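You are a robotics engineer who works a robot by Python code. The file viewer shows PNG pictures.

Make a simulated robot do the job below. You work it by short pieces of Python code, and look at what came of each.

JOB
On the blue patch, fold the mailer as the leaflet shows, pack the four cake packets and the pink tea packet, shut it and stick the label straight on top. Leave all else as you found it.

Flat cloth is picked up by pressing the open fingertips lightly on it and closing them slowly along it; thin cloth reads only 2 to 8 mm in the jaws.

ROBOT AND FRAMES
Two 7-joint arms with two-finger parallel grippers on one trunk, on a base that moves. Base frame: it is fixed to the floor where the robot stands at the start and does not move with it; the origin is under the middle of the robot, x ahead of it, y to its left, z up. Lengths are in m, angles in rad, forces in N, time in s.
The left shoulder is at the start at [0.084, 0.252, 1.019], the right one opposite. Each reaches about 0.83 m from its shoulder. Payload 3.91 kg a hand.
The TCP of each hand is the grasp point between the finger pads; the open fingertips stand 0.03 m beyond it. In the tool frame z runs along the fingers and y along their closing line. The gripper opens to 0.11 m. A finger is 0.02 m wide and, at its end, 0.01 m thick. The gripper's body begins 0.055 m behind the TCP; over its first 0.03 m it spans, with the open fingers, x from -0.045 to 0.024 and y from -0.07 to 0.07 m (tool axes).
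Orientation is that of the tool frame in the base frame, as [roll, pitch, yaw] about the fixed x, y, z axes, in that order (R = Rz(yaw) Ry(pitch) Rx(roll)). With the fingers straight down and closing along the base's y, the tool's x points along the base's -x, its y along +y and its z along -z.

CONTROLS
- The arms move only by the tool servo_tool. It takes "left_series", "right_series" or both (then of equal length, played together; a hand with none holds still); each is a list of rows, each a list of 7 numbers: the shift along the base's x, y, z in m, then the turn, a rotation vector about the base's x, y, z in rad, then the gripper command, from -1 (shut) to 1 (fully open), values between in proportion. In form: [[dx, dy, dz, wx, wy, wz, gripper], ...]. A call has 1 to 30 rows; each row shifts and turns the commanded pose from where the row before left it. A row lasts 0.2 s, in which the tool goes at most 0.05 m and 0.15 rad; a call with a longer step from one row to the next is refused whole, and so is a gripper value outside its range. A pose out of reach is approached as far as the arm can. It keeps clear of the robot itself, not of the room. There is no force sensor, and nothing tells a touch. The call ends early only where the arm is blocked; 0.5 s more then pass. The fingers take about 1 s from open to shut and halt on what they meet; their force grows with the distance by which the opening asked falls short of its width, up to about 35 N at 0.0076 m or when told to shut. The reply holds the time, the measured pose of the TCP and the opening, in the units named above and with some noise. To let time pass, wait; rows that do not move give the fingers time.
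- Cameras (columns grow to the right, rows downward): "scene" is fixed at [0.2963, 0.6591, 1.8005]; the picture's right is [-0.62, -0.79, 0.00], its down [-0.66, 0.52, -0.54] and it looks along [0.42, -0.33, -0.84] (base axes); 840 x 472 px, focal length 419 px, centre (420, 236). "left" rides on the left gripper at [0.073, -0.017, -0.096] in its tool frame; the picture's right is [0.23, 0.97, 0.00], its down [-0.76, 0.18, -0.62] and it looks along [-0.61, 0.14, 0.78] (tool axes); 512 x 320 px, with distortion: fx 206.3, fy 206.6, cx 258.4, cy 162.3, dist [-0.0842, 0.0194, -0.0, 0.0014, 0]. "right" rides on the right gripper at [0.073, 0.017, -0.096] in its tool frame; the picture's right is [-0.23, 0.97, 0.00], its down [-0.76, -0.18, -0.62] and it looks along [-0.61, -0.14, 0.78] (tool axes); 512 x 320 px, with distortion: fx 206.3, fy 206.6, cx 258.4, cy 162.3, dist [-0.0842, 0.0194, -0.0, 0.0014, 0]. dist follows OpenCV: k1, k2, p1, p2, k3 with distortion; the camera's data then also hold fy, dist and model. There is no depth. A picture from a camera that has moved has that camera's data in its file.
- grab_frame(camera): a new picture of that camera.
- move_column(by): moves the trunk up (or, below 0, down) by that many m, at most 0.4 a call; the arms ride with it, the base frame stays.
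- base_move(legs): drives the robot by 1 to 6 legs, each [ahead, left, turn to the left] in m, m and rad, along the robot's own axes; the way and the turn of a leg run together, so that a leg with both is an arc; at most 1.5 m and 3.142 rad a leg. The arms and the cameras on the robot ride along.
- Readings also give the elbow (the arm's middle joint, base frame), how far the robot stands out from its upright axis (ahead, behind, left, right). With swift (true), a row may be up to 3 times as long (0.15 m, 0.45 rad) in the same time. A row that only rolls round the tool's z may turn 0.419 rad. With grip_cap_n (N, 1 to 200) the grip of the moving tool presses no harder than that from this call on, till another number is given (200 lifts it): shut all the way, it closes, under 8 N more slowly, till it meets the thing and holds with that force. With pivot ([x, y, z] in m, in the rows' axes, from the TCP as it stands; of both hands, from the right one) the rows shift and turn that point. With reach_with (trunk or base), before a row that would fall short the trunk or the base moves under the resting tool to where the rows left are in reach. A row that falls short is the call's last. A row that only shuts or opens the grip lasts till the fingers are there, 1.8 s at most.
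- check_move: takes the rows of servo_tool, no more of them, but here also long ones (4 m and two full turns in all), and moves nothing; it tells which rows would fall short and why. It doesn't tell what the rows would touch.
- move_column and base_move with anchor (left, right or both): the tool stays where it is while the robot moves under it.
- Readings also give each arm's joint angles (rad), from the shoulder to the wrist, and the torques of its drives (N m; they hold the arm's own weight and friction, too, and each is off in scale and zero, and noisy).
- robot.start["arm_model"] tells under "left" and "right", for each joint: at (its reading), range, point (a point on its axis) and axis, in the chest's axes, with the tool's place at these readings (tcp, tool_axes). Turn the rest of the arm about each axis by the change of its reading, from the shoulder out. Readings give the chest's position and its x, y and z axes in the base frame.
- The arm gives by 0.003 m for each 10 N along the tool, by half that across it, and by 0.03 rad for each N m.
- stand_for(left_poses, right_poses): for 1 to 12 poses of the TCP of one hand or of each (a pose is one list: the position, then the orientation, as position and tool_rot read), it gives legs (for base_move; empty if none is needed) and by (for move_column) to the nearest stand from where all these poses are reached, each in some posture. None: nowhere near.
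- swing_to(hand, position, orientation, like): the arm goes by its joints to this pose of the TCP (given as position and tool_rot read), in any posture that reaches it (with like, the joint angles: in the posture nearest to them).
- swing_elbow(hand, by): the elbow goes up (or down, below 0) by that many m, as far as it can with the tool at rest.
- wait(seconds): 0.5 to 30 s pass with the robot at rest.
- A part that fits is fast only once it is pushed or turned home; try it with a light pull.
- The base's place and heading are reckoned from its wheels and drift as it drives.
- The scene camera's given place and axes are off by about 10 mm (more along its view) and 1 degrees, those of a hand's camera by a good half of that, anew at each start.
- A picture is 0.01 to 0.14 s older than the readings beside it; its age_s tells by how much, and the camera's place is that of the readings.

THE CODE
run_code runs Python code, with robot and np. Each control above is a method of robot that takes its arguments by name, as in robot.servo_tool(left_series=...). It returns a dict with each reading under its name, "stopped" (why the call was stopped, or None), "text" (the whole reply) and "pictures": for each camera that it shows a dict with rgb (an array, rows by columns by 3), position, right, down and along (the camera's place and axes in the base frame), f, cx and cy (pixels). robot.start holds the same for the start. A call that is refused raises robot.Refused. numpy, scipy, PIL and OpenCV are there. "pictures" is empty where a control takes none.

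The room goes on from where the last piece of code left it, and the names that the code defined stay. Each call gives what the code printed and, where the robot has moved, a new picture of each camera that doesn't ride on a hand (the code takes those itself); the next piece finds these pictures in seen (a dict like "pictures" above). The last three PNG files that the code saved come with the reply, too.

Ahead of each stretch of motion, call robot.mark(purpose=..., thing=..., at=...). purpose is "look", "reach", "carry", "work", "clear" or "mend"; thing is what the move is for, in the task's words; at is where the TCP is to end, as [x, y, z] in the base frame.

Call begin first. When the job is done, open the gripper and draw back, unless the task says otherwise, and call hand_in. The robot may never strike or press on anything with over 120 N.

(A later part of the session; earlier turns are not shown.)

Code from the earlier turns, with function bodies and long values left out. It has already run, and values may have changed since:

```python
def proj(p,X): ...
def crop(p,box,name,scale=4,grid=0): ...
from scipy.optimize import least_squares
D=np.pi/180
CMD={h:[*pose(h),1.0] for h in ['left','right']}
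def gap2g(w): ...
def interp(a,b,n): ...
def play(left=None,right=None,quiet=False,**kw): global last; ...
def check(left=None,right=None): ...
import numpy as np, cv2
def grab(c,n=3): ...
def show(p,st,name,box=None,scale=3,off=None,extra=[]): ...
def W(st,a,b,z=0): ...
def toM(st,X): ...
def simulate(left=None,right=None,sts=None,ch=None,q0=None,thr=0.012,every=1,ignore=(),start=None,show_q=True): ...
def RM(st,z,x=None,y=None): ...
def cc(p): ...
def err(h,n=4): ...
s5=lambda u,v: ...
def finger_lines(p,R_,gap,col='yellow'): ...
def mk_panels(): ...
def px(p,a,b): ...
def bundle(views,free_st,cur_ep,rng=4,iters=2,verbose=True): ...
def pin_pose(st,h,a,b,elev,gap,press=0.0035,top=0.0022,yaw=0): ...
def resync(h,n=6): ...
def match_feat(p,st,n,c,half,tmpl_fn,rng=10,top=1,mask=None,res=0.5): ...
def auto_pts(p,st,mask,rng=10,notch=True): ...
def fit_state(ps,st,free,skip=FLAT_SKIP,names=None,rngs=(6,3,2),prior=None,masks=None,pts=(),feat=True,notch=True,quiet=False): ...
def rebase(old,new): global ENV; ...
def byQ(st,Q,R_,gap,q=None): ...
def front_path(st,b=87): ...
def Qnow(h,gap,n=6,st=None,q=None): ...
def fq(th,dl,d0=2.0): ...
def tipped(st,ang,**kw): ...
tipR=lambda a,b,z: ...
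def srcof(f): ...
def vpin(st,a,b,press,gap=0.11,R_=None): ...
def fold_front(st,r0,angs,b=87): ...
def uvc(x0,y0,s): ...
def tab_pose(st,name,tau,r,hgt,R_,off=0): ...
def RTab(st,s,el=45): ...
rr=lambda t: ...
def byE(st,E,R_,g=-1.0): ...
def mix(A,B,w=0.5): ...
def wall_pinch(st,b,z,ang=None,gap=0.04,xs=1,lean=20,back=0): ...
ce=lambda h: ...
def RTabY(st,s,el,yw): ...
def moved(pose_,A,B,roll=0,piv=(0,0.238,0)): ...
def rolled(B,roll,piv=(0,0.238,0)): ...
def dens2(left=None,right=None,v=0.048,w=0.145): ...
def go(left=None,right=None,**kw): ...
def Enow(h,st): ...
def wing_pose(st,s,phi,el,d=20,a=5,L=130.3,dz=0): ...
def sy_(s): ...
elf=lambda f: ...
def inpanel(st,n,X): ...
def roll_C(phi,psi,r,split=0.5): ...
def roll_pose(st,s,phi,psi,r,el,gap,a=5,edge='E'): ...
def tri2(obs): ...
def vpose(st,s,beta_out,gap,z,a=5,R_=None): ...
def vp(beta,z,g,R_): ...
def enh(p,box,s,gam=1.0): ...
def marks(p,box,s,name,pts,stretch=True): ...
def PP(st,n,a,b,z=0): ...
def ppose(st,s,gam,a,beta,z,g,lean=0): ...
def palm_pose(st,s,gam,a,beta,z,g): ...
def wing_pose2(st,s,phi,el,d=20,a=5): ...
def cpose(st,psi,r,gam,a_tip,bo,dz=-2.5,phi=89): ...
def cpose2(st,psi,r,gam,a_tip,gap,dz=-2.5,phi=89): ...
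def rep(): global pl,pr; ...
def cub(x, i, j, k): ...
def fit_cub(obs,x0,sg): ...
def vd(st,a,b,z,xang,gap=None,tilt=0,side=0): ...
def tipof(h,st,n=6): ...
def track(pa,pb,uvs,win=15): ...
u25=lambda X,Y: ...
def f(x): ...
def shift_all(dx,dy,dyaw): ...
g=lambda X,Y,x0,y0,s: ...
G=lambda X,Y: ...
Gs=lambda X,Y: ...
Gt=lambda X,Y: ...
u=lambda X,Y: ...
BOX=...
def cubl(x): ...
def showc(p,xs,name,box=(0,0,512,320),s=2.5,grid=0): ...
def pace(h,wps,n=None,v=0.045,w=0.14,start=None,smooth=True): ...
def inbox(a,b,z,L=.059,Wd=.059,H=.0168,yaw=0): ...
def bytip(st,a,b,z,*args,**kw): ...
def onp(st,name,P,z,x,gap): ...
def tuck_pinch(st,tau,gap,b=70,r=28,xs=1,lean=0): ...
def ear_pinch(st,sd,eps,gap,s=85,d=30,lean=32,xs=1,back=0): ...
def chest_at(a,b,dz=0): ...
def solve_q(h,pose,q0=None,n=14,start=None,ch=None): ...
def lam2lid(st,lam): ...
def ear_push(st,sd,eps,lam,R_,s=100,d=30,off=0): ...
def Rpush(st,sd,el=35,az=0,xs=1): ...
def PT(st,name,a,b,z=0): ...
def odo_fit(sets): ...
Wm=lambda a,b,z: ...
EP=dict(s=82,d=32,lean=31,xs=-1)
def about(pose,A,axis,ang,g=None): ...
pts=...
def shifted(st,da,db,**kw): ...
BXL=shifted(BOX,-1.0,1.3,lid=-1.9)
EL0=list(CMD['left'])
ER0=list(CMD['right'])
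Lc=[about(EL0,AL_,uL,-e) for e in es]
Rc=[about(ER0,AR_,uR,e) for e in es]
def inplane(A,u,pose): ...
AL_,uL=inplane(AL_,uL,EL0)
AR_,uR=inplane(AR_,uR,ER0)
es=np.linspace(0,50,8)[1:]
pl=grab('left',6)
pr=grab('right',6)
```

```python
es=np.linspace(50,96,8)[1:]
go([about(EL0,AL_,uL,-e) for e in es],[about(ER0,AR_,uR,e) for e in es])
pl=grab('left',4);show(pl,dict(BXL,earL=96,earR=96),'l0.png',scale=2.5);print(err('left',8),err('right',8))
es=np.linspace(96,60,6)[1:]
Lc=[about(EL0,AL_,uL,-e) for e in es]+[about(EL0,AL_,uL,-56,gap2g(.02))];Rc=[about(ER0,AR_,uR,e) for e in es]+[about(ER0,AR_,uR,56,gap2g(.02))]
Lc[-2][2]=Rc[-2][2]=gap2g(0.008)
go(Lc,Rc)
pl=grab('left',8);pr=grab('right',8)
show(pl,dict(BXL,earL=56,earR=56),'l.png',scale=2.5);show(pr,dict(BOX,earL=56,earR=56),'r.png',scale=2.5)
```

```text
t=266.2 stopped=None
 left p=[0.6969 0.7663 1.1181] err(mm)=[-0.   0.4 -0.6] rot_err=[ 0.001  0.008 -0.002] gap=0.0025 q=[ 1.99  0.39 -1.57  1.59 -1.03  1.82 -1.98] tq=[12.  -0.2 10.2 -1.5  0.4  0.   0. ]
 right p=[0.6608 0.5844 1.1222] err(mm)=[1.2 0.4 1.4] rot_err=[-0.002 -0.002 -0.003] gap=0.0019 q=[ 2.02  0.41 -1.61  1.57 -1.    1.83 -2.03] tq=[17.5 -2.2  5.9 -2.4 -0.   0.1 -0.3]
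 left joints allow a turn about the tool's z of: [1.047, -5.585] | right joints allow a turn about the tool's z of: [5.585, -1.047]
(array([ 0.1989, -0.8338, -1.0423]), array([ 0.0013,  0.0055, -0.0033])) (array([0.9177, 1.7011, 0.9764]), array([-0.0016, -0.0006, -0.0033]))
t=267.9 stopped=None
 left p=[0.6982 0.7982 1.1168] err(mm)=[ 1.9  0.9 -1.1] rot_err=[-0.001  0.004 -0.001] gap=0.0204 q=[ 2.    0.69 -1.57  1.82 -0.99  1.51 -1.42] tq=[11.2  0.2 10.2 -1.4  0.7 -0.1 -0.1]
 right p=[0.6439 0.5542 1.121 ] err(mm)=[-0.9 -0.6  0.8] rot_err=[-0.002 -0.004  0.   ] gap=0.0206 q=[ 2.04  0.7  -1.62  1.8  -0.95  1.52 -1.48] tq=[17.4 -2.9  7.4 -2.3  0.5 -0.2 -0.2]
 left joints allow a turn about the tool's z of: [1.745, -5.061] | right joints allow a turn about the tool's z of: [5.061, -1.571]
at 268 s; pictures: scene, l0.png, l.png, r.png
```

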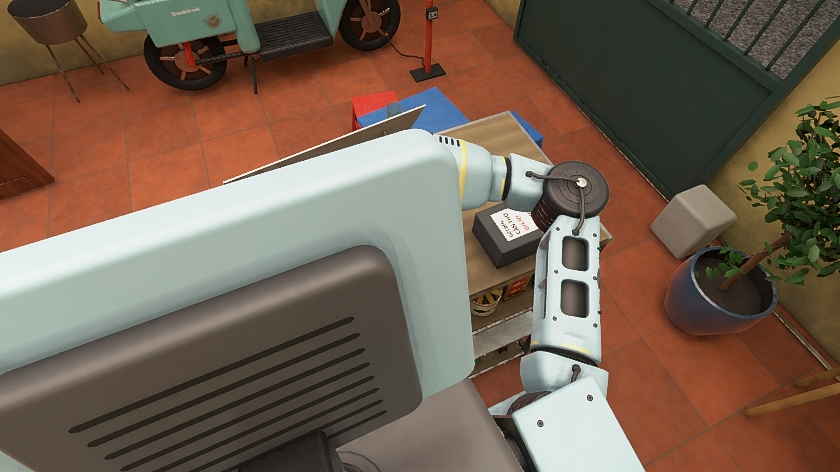

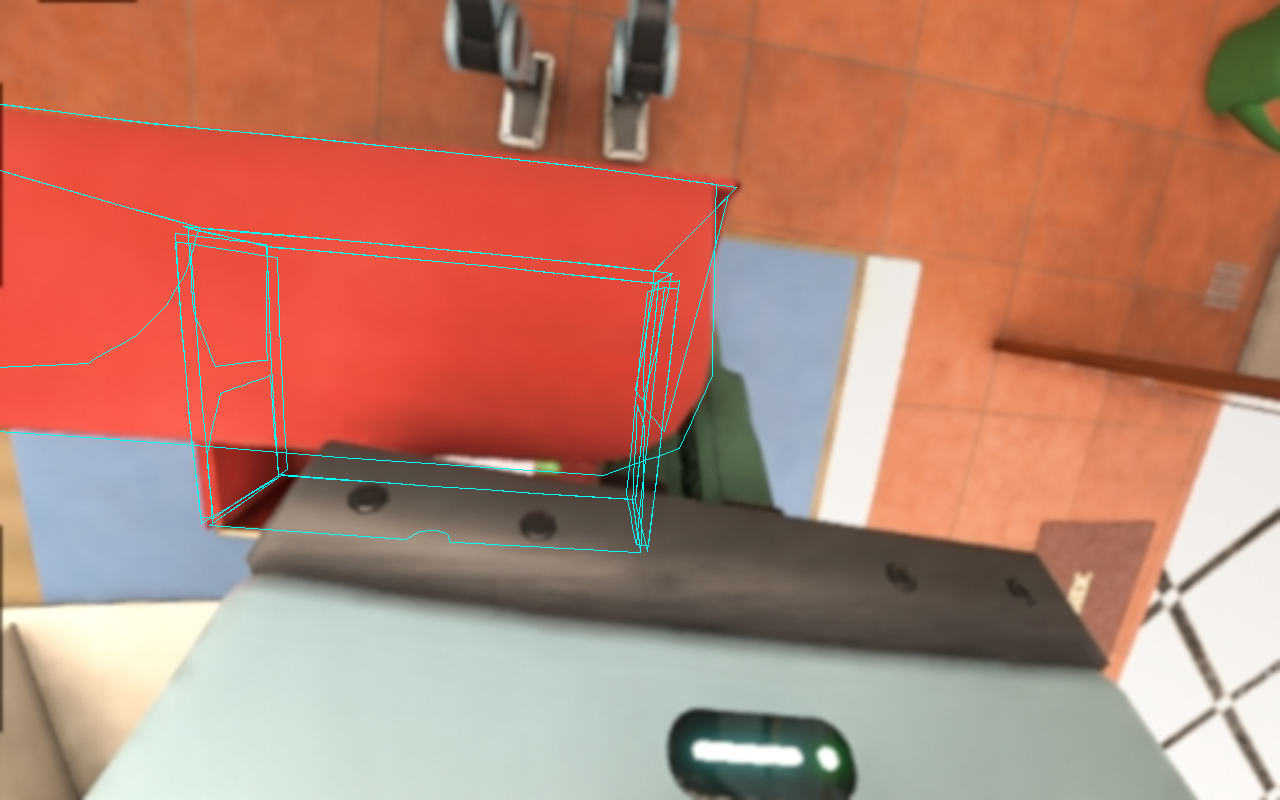

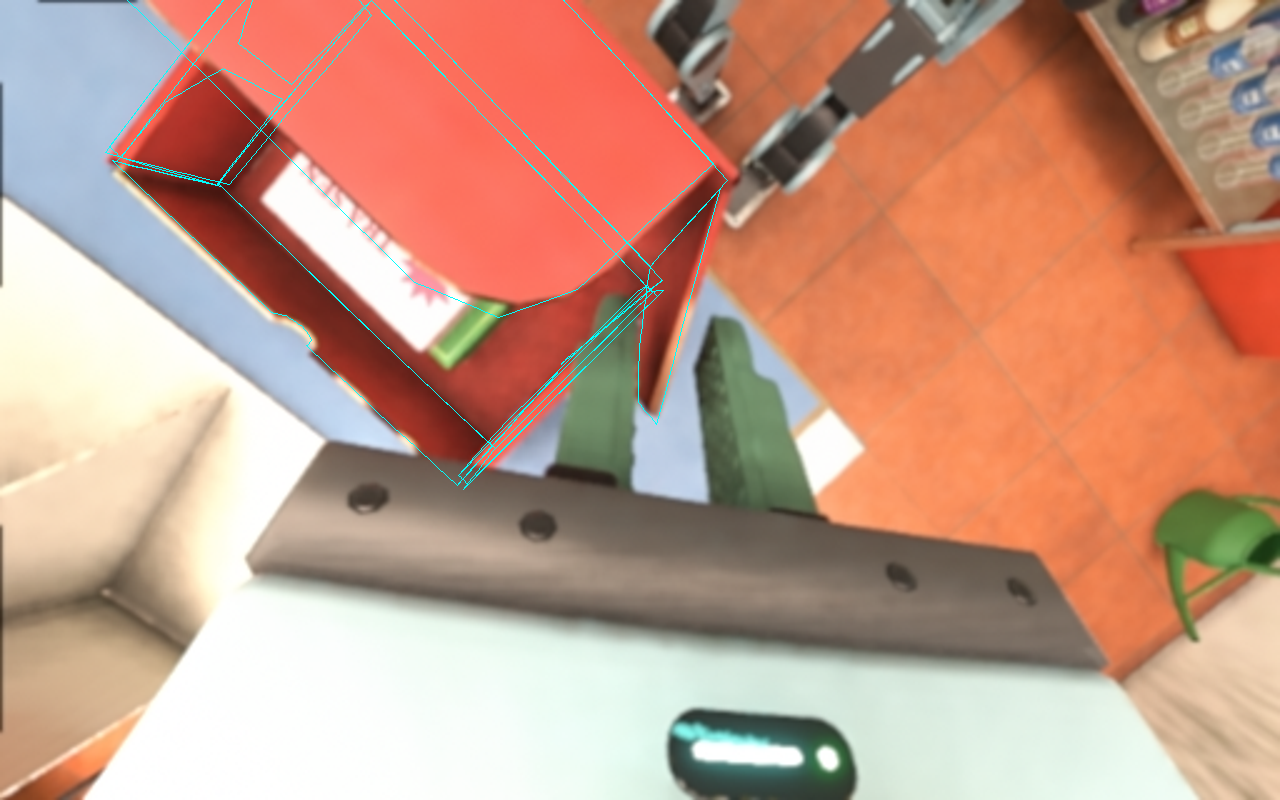

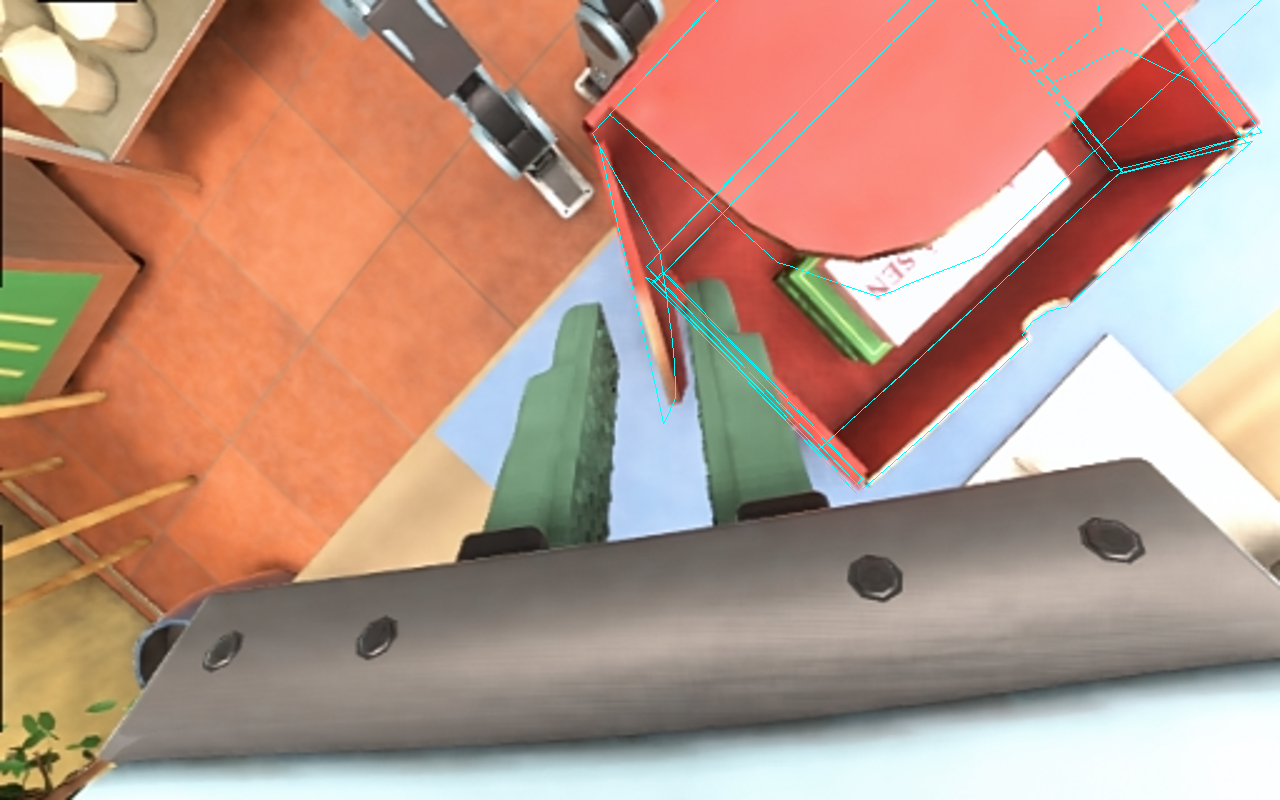

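```python
sc=1/0.983
def fit3(obs,st,free,prior=None):
    x0=np.array([st.get(k,0) for k in free],float);sg=np.array([(prior or {}).get(k,{'x':.01,'y':.01,'yaw':.05,'zz':.002,'roll':.05,'pitch':.05}.get(k,15)) for k in free])
    def f(x):
        s2=dict(st,**dict(zip(free,x)));return np.r_[np.concatenate([proj(cc(p),PT(s2,n,*P))[0]-np.array(uv) for p,n,P,uv in obs]),(x-x0)/sg]
    s=least_squares(f,x0,x_scale=sg,loss='soft_l1');s2=dict(st,**dict(zip(free,map(float,s.x))));sd=np.sqrt(np.diag(np.linalg.pinv(s.jac.T@s.jac)))
    print('res',np.round(s.fun[:2*len(obs)],1));print(', '.join('%s=%.4g±%.2g'%(k,s2[k],d) for k,d in zip(free,sd)),'| in BOX',np.round(toM(BOX,[s2['x'],s2['y'],s2['zz']])*1000,1),'yaw %.2f'%((s2['yaw']-BOX['yaw'])/D))
    return s2
crop(pl,(30,0,320,200),'l.png',5,grid=10);crop(pr,(220,0,512,200),'r.png',5,grid=10)
```

```text
at 268 s; pictures: l.png, r.png
```

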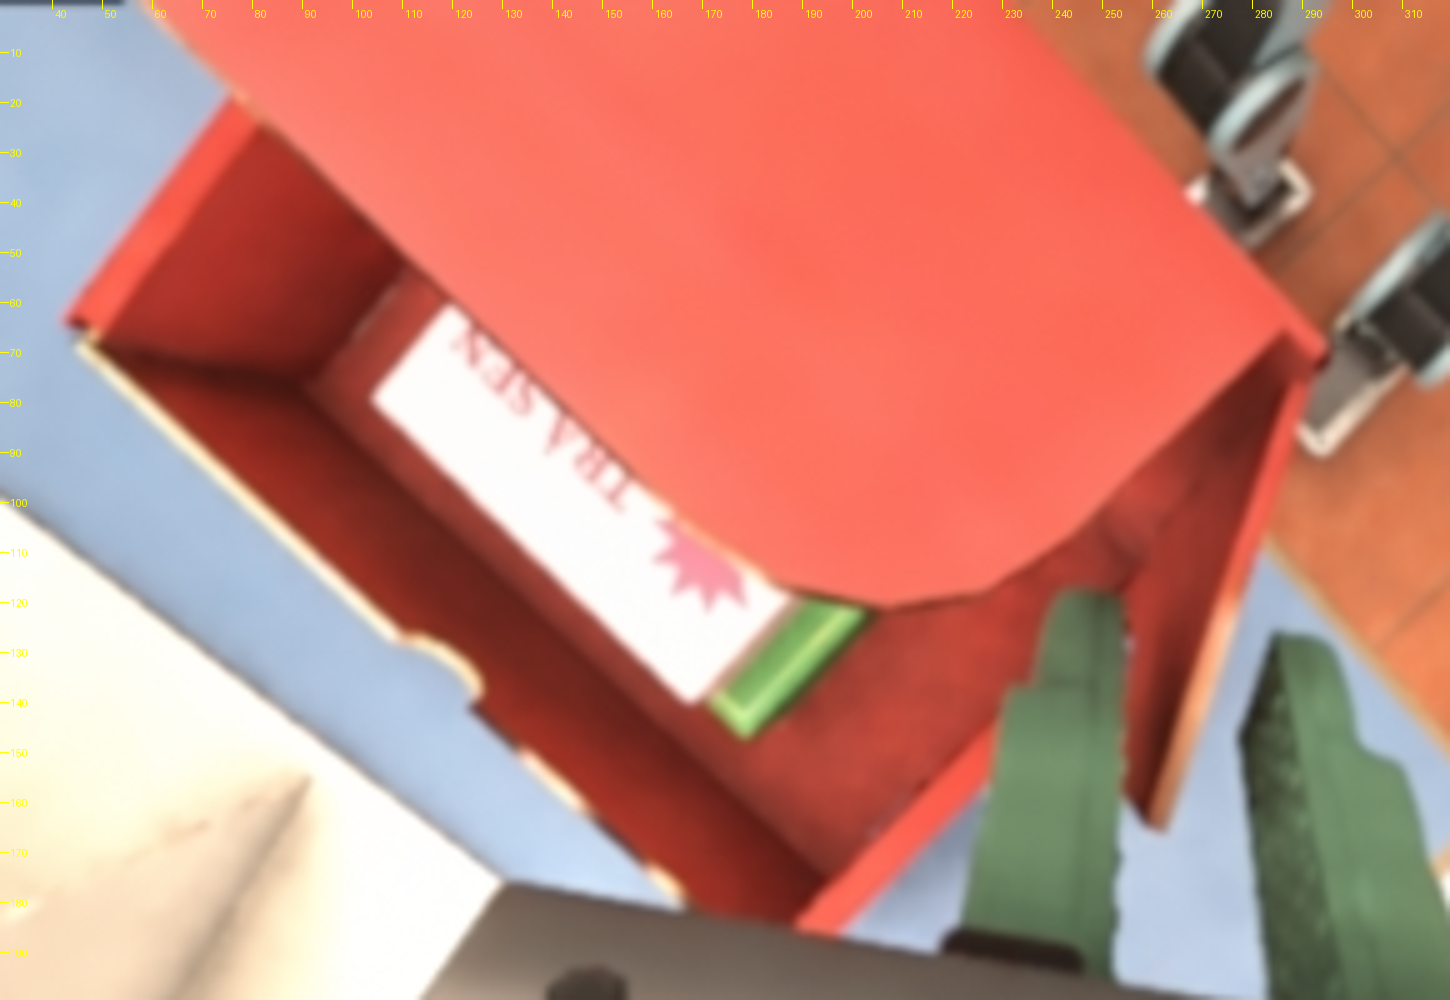

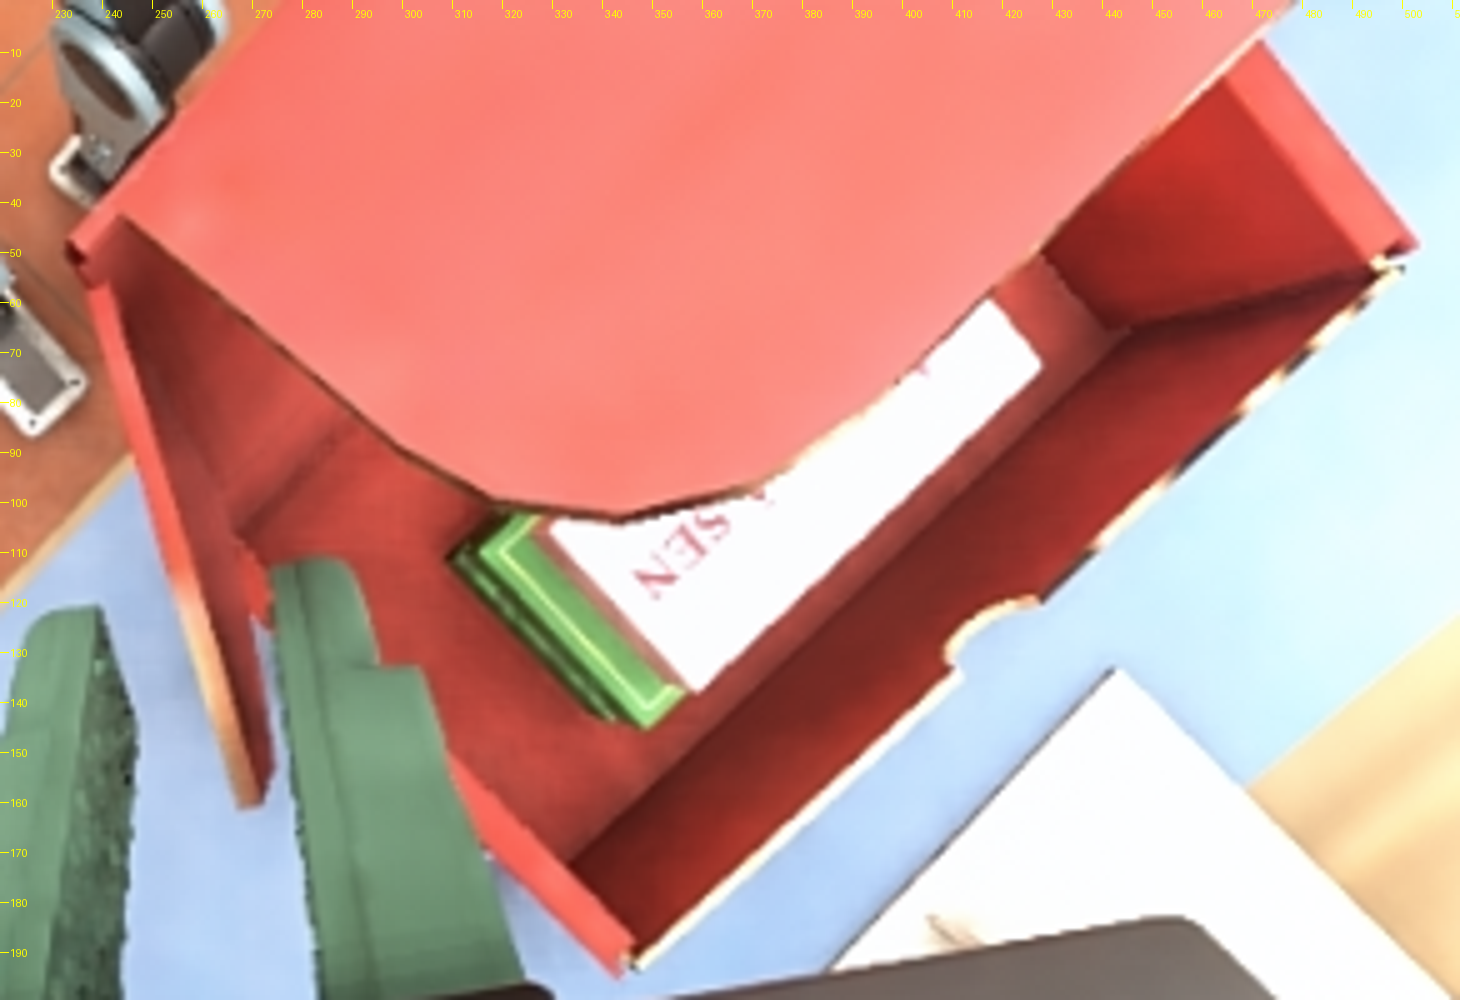

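```python
gl=lambda X,Y:g(X,Y,30,0,5);gr=lambda X,Y:g(X,Y,220,0,5)
oL=[(pl,'front',(128.1,-105.4),gl(76,345)),(pl,'front',(128.1,-10.8),gl(400,638)),(pl,'front',(128.1,10.8),gl(470,708)),(pl,'lid',(-258.5,97.1),gl(1323,352)),(pl,'earL',(-234,151.4),gl(1158,828)),(pl,'base',(64,-108.8,64.5),gl(65,320))]
oR=[(pr,'front',(128.1,105.4),gr(1402,268)),(pr,'front',(128.1,-105.4),gr(634,968)),(pr,'front',(128.1,10.8),gr(1042,600)),(pr,'front',(128.1,-10.8),gr(960,675)),(pr,'lid',(-258.5,-97.1),gr(73,243)),(pr,'earR',(-234,-151.4),gr(248,804)),(pr,'base',(64,108.8,64.5),gr(1418,245)),(pr,'base',(64,-108.8,64.5),gr(620,978))]
S0_=dict(BOX,earL=60,earR=60)
bL=fit3(oL,S0_,['x','y','yaw','front','lid','earL']);bR=fit3(oR,S0_,['x','y','yaw','front','lid','earR'])
bA=fit3(oL+oR,S0_,['x','y','yaw','front','lid','earL','earR'])
for t in (62,66,70):
    print(t,np.round((proj(cc(pr),PT(dict(bR,tuck=t),'tuck',-316.5,0))[0]+.5-[220,0])*5),np.round((proj(cc(pl),PT(dict(bL,tuck=t),'tuck',-316.5,0))[0]+.5-[30,0])*5))
```

```text
res [ 0.2  0.  -0.   0.6  0.2 -0.3  0.  -0.9 -0.2  2.1  0.  -0.3]
x=0.7138±0.0013, y=0.6691±0.00049, yaw=-0.2096±0.005, front=87.92±1.3, lid=-2.714±0.73, earL=59.77±0.86 | in BOX [0.5 3.3 0. ] yaw 1.12
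res [ 1.3 -0.2 -0.9  0.7 -0.7  0.3  0.1 -0.3 -0.3 -0.5  0.2  4.3  2.3 -0.6 -1.1  0. ]
x=0.713±0.0011, y=0.6673±0.00038, yaw=-0.2227±0.0037, front=89.43±1.2, lid=-2.606±0.6, earR=59±0.76 | in BOX [0.1 1.4 0. ] yaw 0.37
res [-0.1 -2.5 -0.5 -1.2 -0.4 -2.1 -0.5 -1.6 -0.2  1.8 -0.7 -2.3  2.4 -0.7  0.6  0.8  0.5  0.2  1.4 -0.4 -0.1 -1.6  0.2  3.7  3.1 -1.7  0.  -0.2]
x=0.7133±0.0011, y=0.668±0.00039, yaw=-0.2181±0.004, front=88.85±1.2, lid=-3.035±0.54, earL=58.9±0.86, earR=58.57±0.75 | in BOX [0.3 2.2 0. ] yaw 0.63
62 [ 4261. -2596.] [-278. -433.]
66 [ 3364. -1766.] [-193. -321.]
70 [ 2778. -1236.] [-121. -232.]
at 268 s; pictures: none, as the robot has not moved
```

```python
BOX=dict(bA,tuck=67)
HA,HZ=-68.5,64.3   # lid hinge
def lidpt(lam,s,d,ha=None):
    l=lam*D;return np.array([(HA if ha is None else ha)+s*np.cos(l)+d*np.sin(l),HZ+s*np.sin(l)-d*np.cos(l)])
def Rear(st,sd,el=58): return RM(st,[0,-sd*np.cos(el*D),-np.sin(el*D)],x=[0,-sd,0])
def epush(st,sd,bb,lam,s=98,d=27,g=-1.0,el=58):
    R_=Rear(st,sd,el);a,z=lidpt(lam,s,d)
    return [W(st,a/1000,sd*bb/1000,z/1000)-R_@np.array([0.009,0,0.0285]),R_,g]
lam0=180-BOX['back']-BOX['lid'];print(lam0,lidpt(lam0,98,27),toM(BOX,PT(BOX,'lid',-128.8-98,0,27))*1000)
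def offear(h,sd):
    cur=CMD[h];pre=epush(BOX,sd,138,lam0,d=25);m=interp(cur,pre,10)
    w1=[cur[0]-cur[1][:,2]*0.04,cur[1],cur[2]]
    w2=[w1[0]+W(BOX,-0.012,sd*0.028,0.002)-W(BOX,0,0),m[3][1],gap2g(0.006)]
    return pace(h,[w1,w2,pre])
Lc=offear('left',1);Rc=offear('right',-1);print(len(Lc),len(Rc))
simulate(Lc,Rc,BOX,thr=0.025);print(check(Lc,Rc))
lams=np.linspace(lam0,25,12)
PL=[epush(BOX,1,95.5,l) for l in lams];PR=[epush(BOX,-1,95.5,l) for l in lams]
q=simulate(Lc,Rc,None,thr=-1,show_q=False)
simulate(PL,PR,[dict(BOX,back=87.5,lid=180-87.5-l,earL=96,earR=96) for l in lams],q0=q,thr=0.025)
```

```text
96.92496278267548 [-53.5128 164.8405] [-54.8733   0.     164.6242]
9 9
   ('left', 'fingers', 'earL') 8.5 mm @1
   ('right', 'fingers', 'earR') 11.2 mm @0
left q end [ 2.11  1.03 -1.65  2.15 -1.13  1.11 -0.49] margin [0.86 1.08 0.91 0.36 1.73 0.42 1.56] elbow [-0.219  0.667  0.326]
right q end [ 2.16  1.04 -1.71  2.13 -1.09  1.11 -0.57] margin [0.81 1.09 0.85 0.39 1.78 0.41 1.49] elbow [-0.215 -0.378  0.332]
every row is in reach
   ('left', 'fingers', 'earL') -0.7 mm @5
   ('left', 'fingers', 'ftL') 11.8 mm @11
   ('left', 'fingers', 'inL') 9.1 mm @11
   ('left', 'fingers', 'lid') 10.1 mm @9
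   ('left', 'fingers', 'outL') 5.9 mm @11
   ('left', 'fingers', 'spL') 5.9 mm @11
   ('left', 'fingers', 'tuck') 19.9 mm @0
   ('right', 'fingers', 'earR') -0.8 mm @5
   ('right', 'fingers', 'ftR') 11.2 mm @11
   ('right', 'fingers', 'inR') 9.1 mm @11
   ('right', 'fingers', 'lid') 10.1 mm @9
   ('right', 'fingers', 'outR') 5.9 mm @11
   ('right', 'fingers', 'spR') 5.9 mm @11
   ('right', 'fingers', 'tuck') 19.9 mm @0
left q end [ 1.93  0.78 -1.72  1.82 -1.22  0.99 -0.63] margin [0.85 1.18 0.84 0.38 1.64 0.94 2.37] elbow [-0.153  0.61   0.294]
right q end [ 1.97  0.78 -1.77  1.8  -1.16  0.98 -0.7 ] margin [0.81 1.18 0.79 0.4  1.7  0.95 2.3 ] elbow [-0.146 -0.318  0.302]
at 268 s; pictures: scene
```

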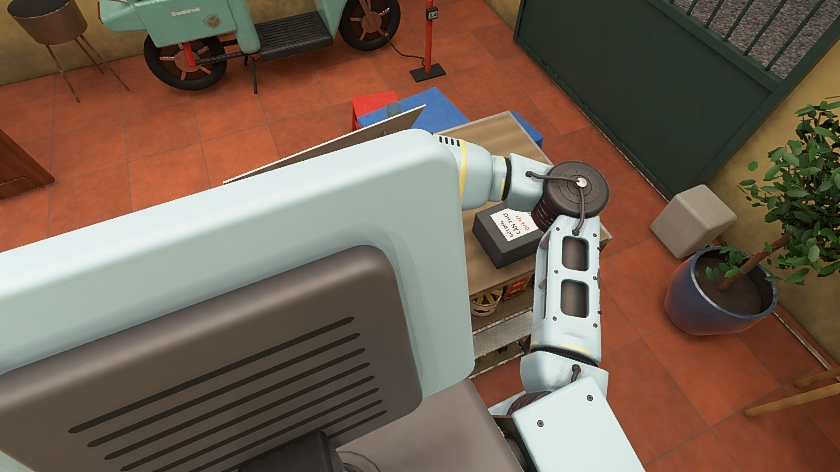

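```python
robot.mark(purpose='reach',thing='mailer: both ears',at=[float(v) for v in Lc[-1][0]])
go(Lc,Rc)
pl=grab('left',8);pr=grab('right',8)
show(pl,BOX,'l.png',scale=2.5);show(pr,BOX,'r.png',scale=2.5);print(err('left',10),err('right',10))
```

```text
t=270.1 stopped=None
 left p=[0.6941 0.8373 1.1259] err(mm)=[ 0.2  0.4 -2.3] rot_err=[-0.002  0.002  0.003] gap=0.0000 q=[ 2.08  1.02 -1.65  2.14 -1.14  1.11 -0.49] tq=[ 8.6 -1.4  9.6 -1.4  0.3 -0.4 -0.1]
 right p=[0.6246 0.5234 1.1284] err(mm)=[0.2 0.3 0.2] rot_err=[ 0.001 -0.002 -0.003] gap=0.0000 q=[ 2.14  1.03 -1.71  2.12 -1.09  1.1  -0.57] tq=[13.6 -4.4  7.  -3.   0.4 -0.5 -0.2]
 left joints allow a turn about the tool's z of: [2.618, -3.84] | right joints allow a turn about the tool's z of: [4.014, -2.443]
(array([ 0.9846, -0.5893, -2.0328]), array([0.001 , 0.0008, 0.0007])) (array([-0.6224, -0.2432, -1.1032]), array([-0.0002, -0.0024, -0.0025]))
at 270 s; pictures: scene, l.png, r.png
```

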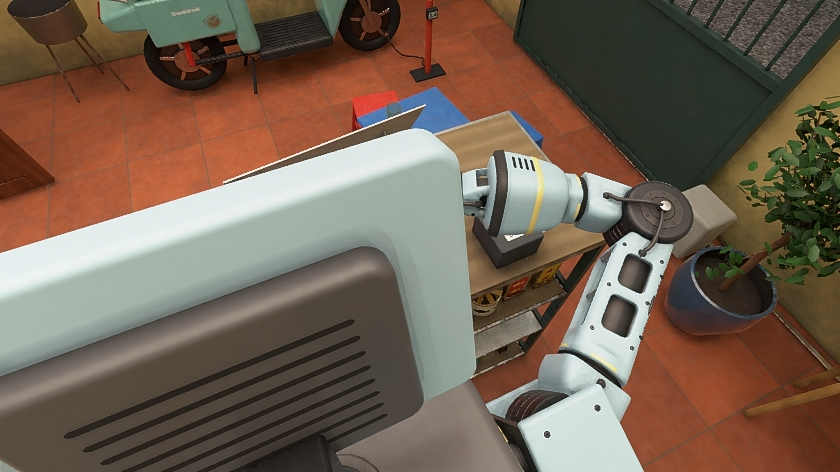

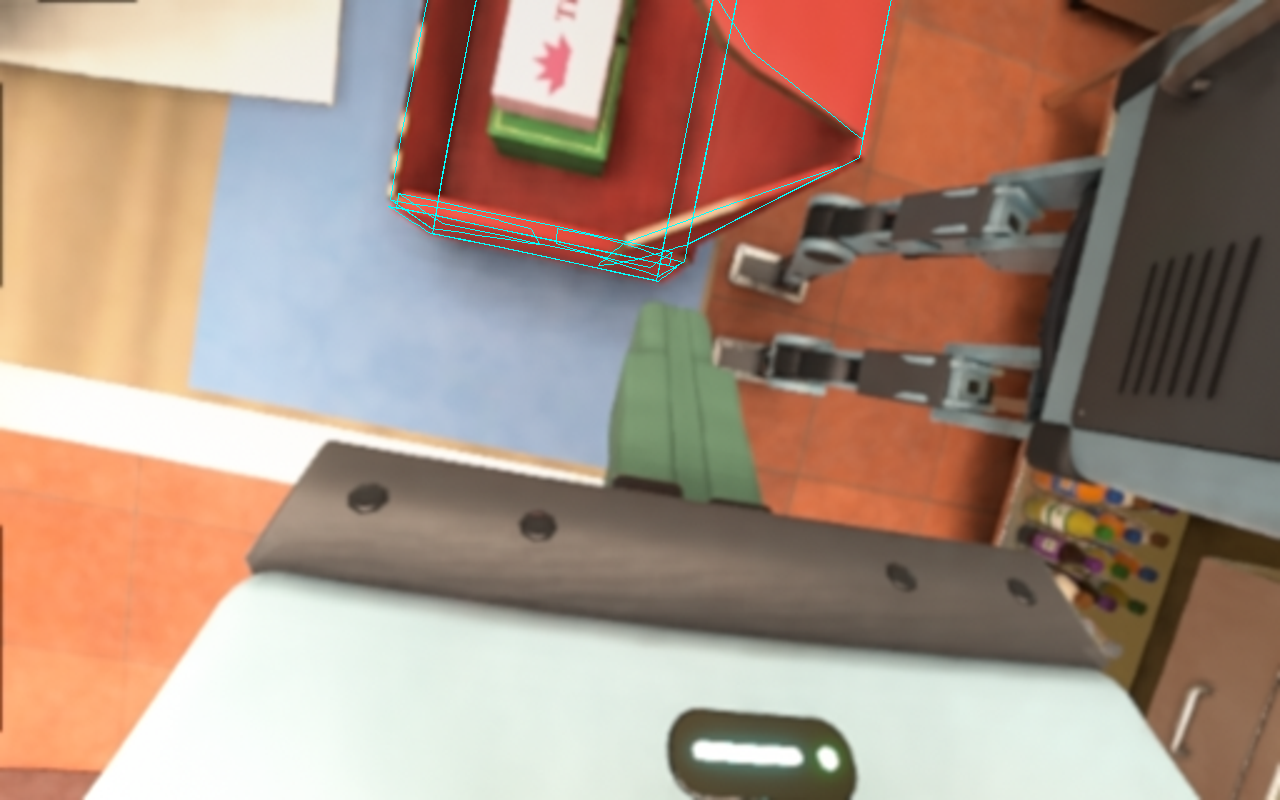

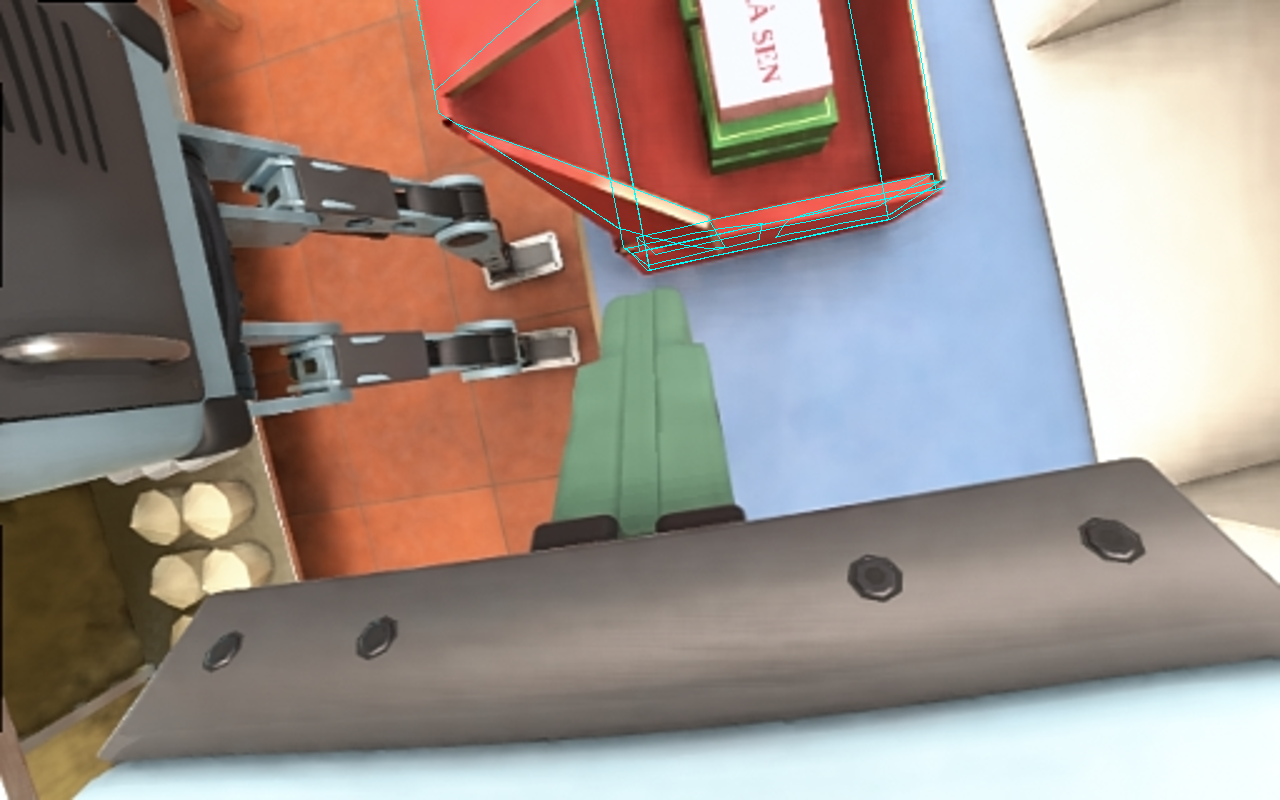

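```python
resync('left',10);resync('right',10)
seq=[(122,96.9,26),(111,96,27),(102,94.5,27),(96,93,27)]
robot.mark(purpose='work',thing='mailer: lid with its ears',at=[float(v) for v in epush(BOX,1,96,26)[0]])
go([epush(BOX,1,bb,l,d=d) for bb,l,d in seq],[epush(BOX,-1,bb,l,d=d) for bb,l,d in seq])
pl=grab('left',8);pr=grab('right',8)
st_=dict(BOX,lid=180-BOX['back']-93,earL=95,earR=95)
show(pl,st_,'l.png',box=(120,0,380,170),scale=5);show(pr,st_,'r.png',box=(140,0,400,170),scale=5);print(err('left',10),err('right',10))
```

```text
t=271.1 stopped=None
 left p=[0.6942 0.7952 1.1273] err(mm)=[0.7 1.2 0.1] rot_err=[ 0.004  0.001 -0.002] gap=0.0000 q=[ 2.12  0.89 -1.69  2.1  -1.16  1.05 -0.41] tq=[ 9.6 -0.8 10.7 -1.6  0.4 -0.8 -0. ]
 right p=[0.6442 0.5634 1.1282] err(mm)=[2.1 1.2 1. ] rot_err=[-0.01   0.005  0.   ] gap=0.0000 q=[ 2.14  0.89 -1.72  2.08 -1.12  1.06 -0.48] tq=[14.7 -3.6  7.3 -2.7  0.3 -1.  -0.1]
 left joints allow a turn about the tool's z of: [2.618, -4.014] | right joints allow a turn about the tool's z of: [4.014, -2.618]
(array([1.2538, 0.1327, 1.0366]), array([ 0.0033,  0.0019, -0.0016])) (array([ 0.9419,  1.7997, -1.5957]), array([-0.0094,  0.0038,  0.0009]))
at 271 s; pictures: scene, l.png, r.png
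```

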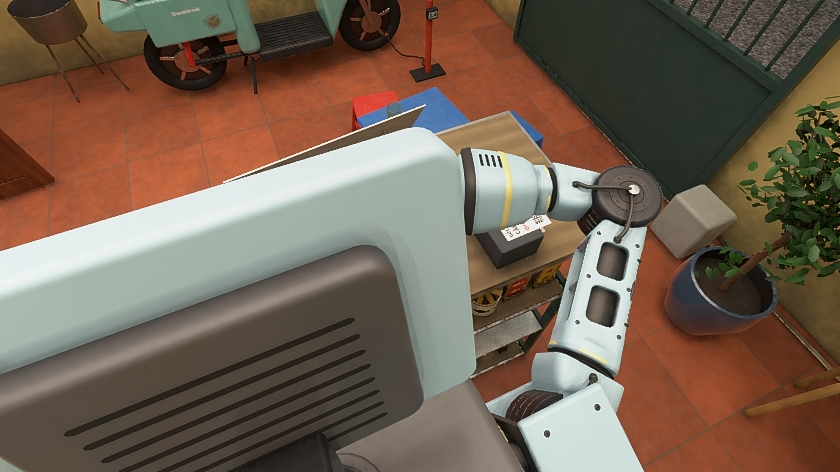

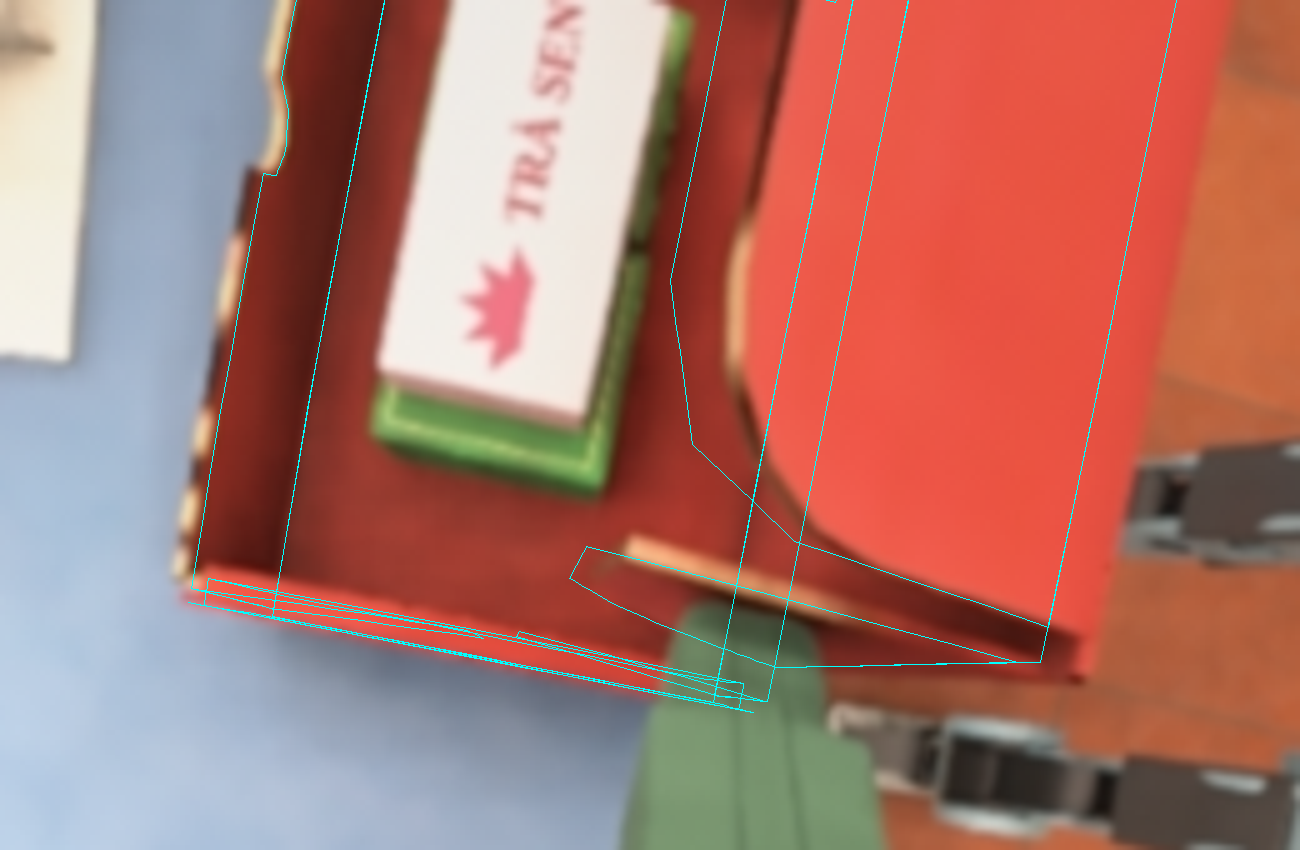

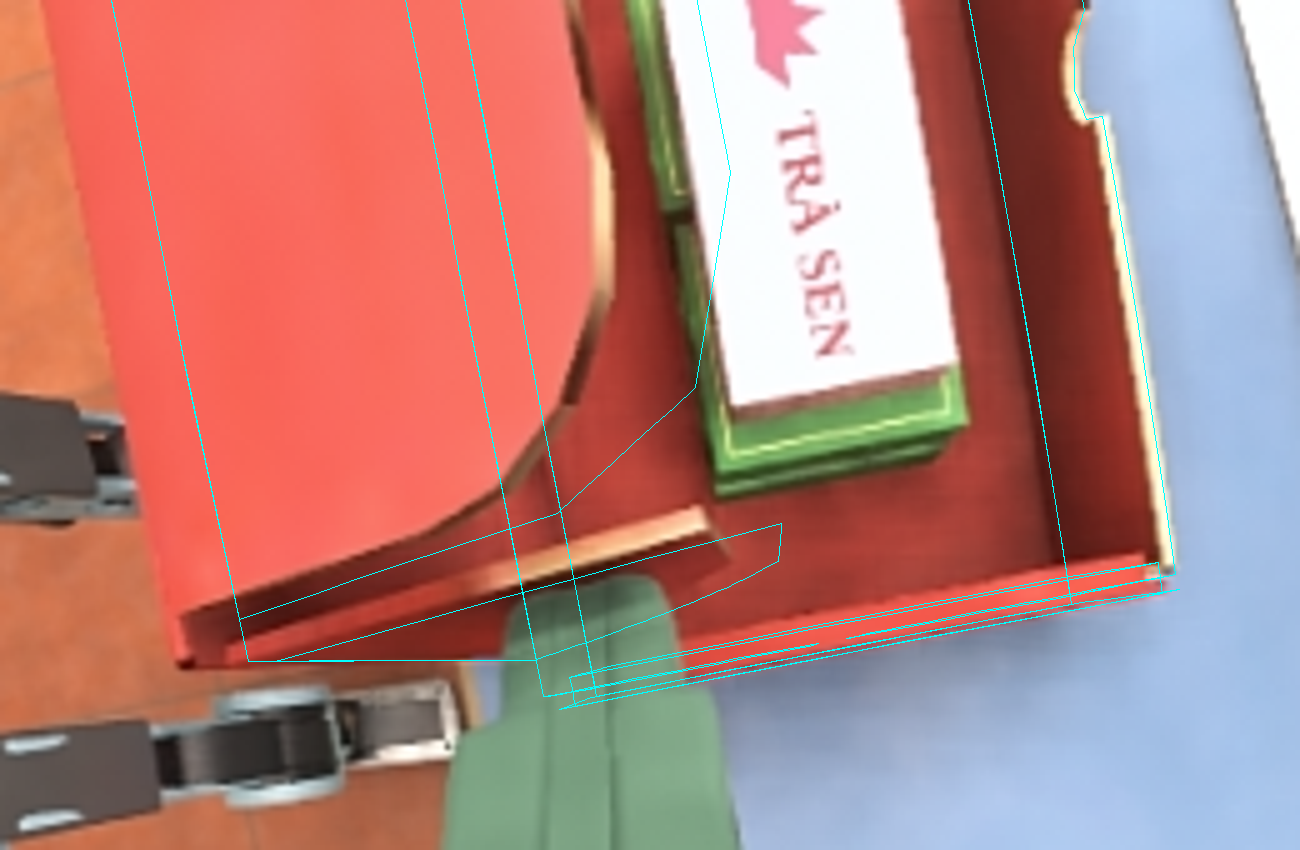

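```python
HA=-68.0
ls=np.linspace(93,56,7)[1:]
go([epush(BOX,1,96.3,l,s=97.5) for l in ls],[epush(BOX,-1,96.3,l,s=97.5) for l in ls])
pl=grab('left',8);pr=grab('right',8)
st_=dict(BOX,lid=180-BOX['back']-59,earL=97,earR=97)
show(pl,st_,'l.png',box=(130,0,410,190),scale=4.6);show(pr,st_,'r.png',box=(110,0,390,190),scale=4.6);print(err('left',10),err('right',10))
```

```text
t=272.8 stopped=None
 left p=[0.7481 0.7831 1.0943] err(mm)=[0.3 0.8 0.7] rot_err=[-0.     0.001 -0.001] gap=0.0000 q=[ 2.01  0.81 -1.69  1.9  -1.17  1.05 -0.56] tq=[10.4 -0.4 10.6 -0.8  0.3 -0.4 -0. ]
 right p=[0.6986 0.5497 1.093 ] err(mm)=[ 2.3 -0.2 -0.6] rot_err=[-0.005  0.002 -0.001] gap=0.0000 q=[ 2.04  0.82 -1.73  1.88 -1.13  1.06 -0.63] tq=[16.  -3.5  7.7 -2.2  0.2 -0.7 -0.1]
 left joints allow a turn about the tool's z of: [2.443, -4.189] | right joints allow a turn about the tool's z of: [4.189, -2.443]
(array([1.5552, 0.896 , 1.035 ]), array([0.0012, 0.0007, 0.    ])) (array([ 1.7969, -0.1782,  0.3624]), array([-0.0079,  0.0051, -0.0001]))
at 273 s; pictures: scene, l.png, r.png
```

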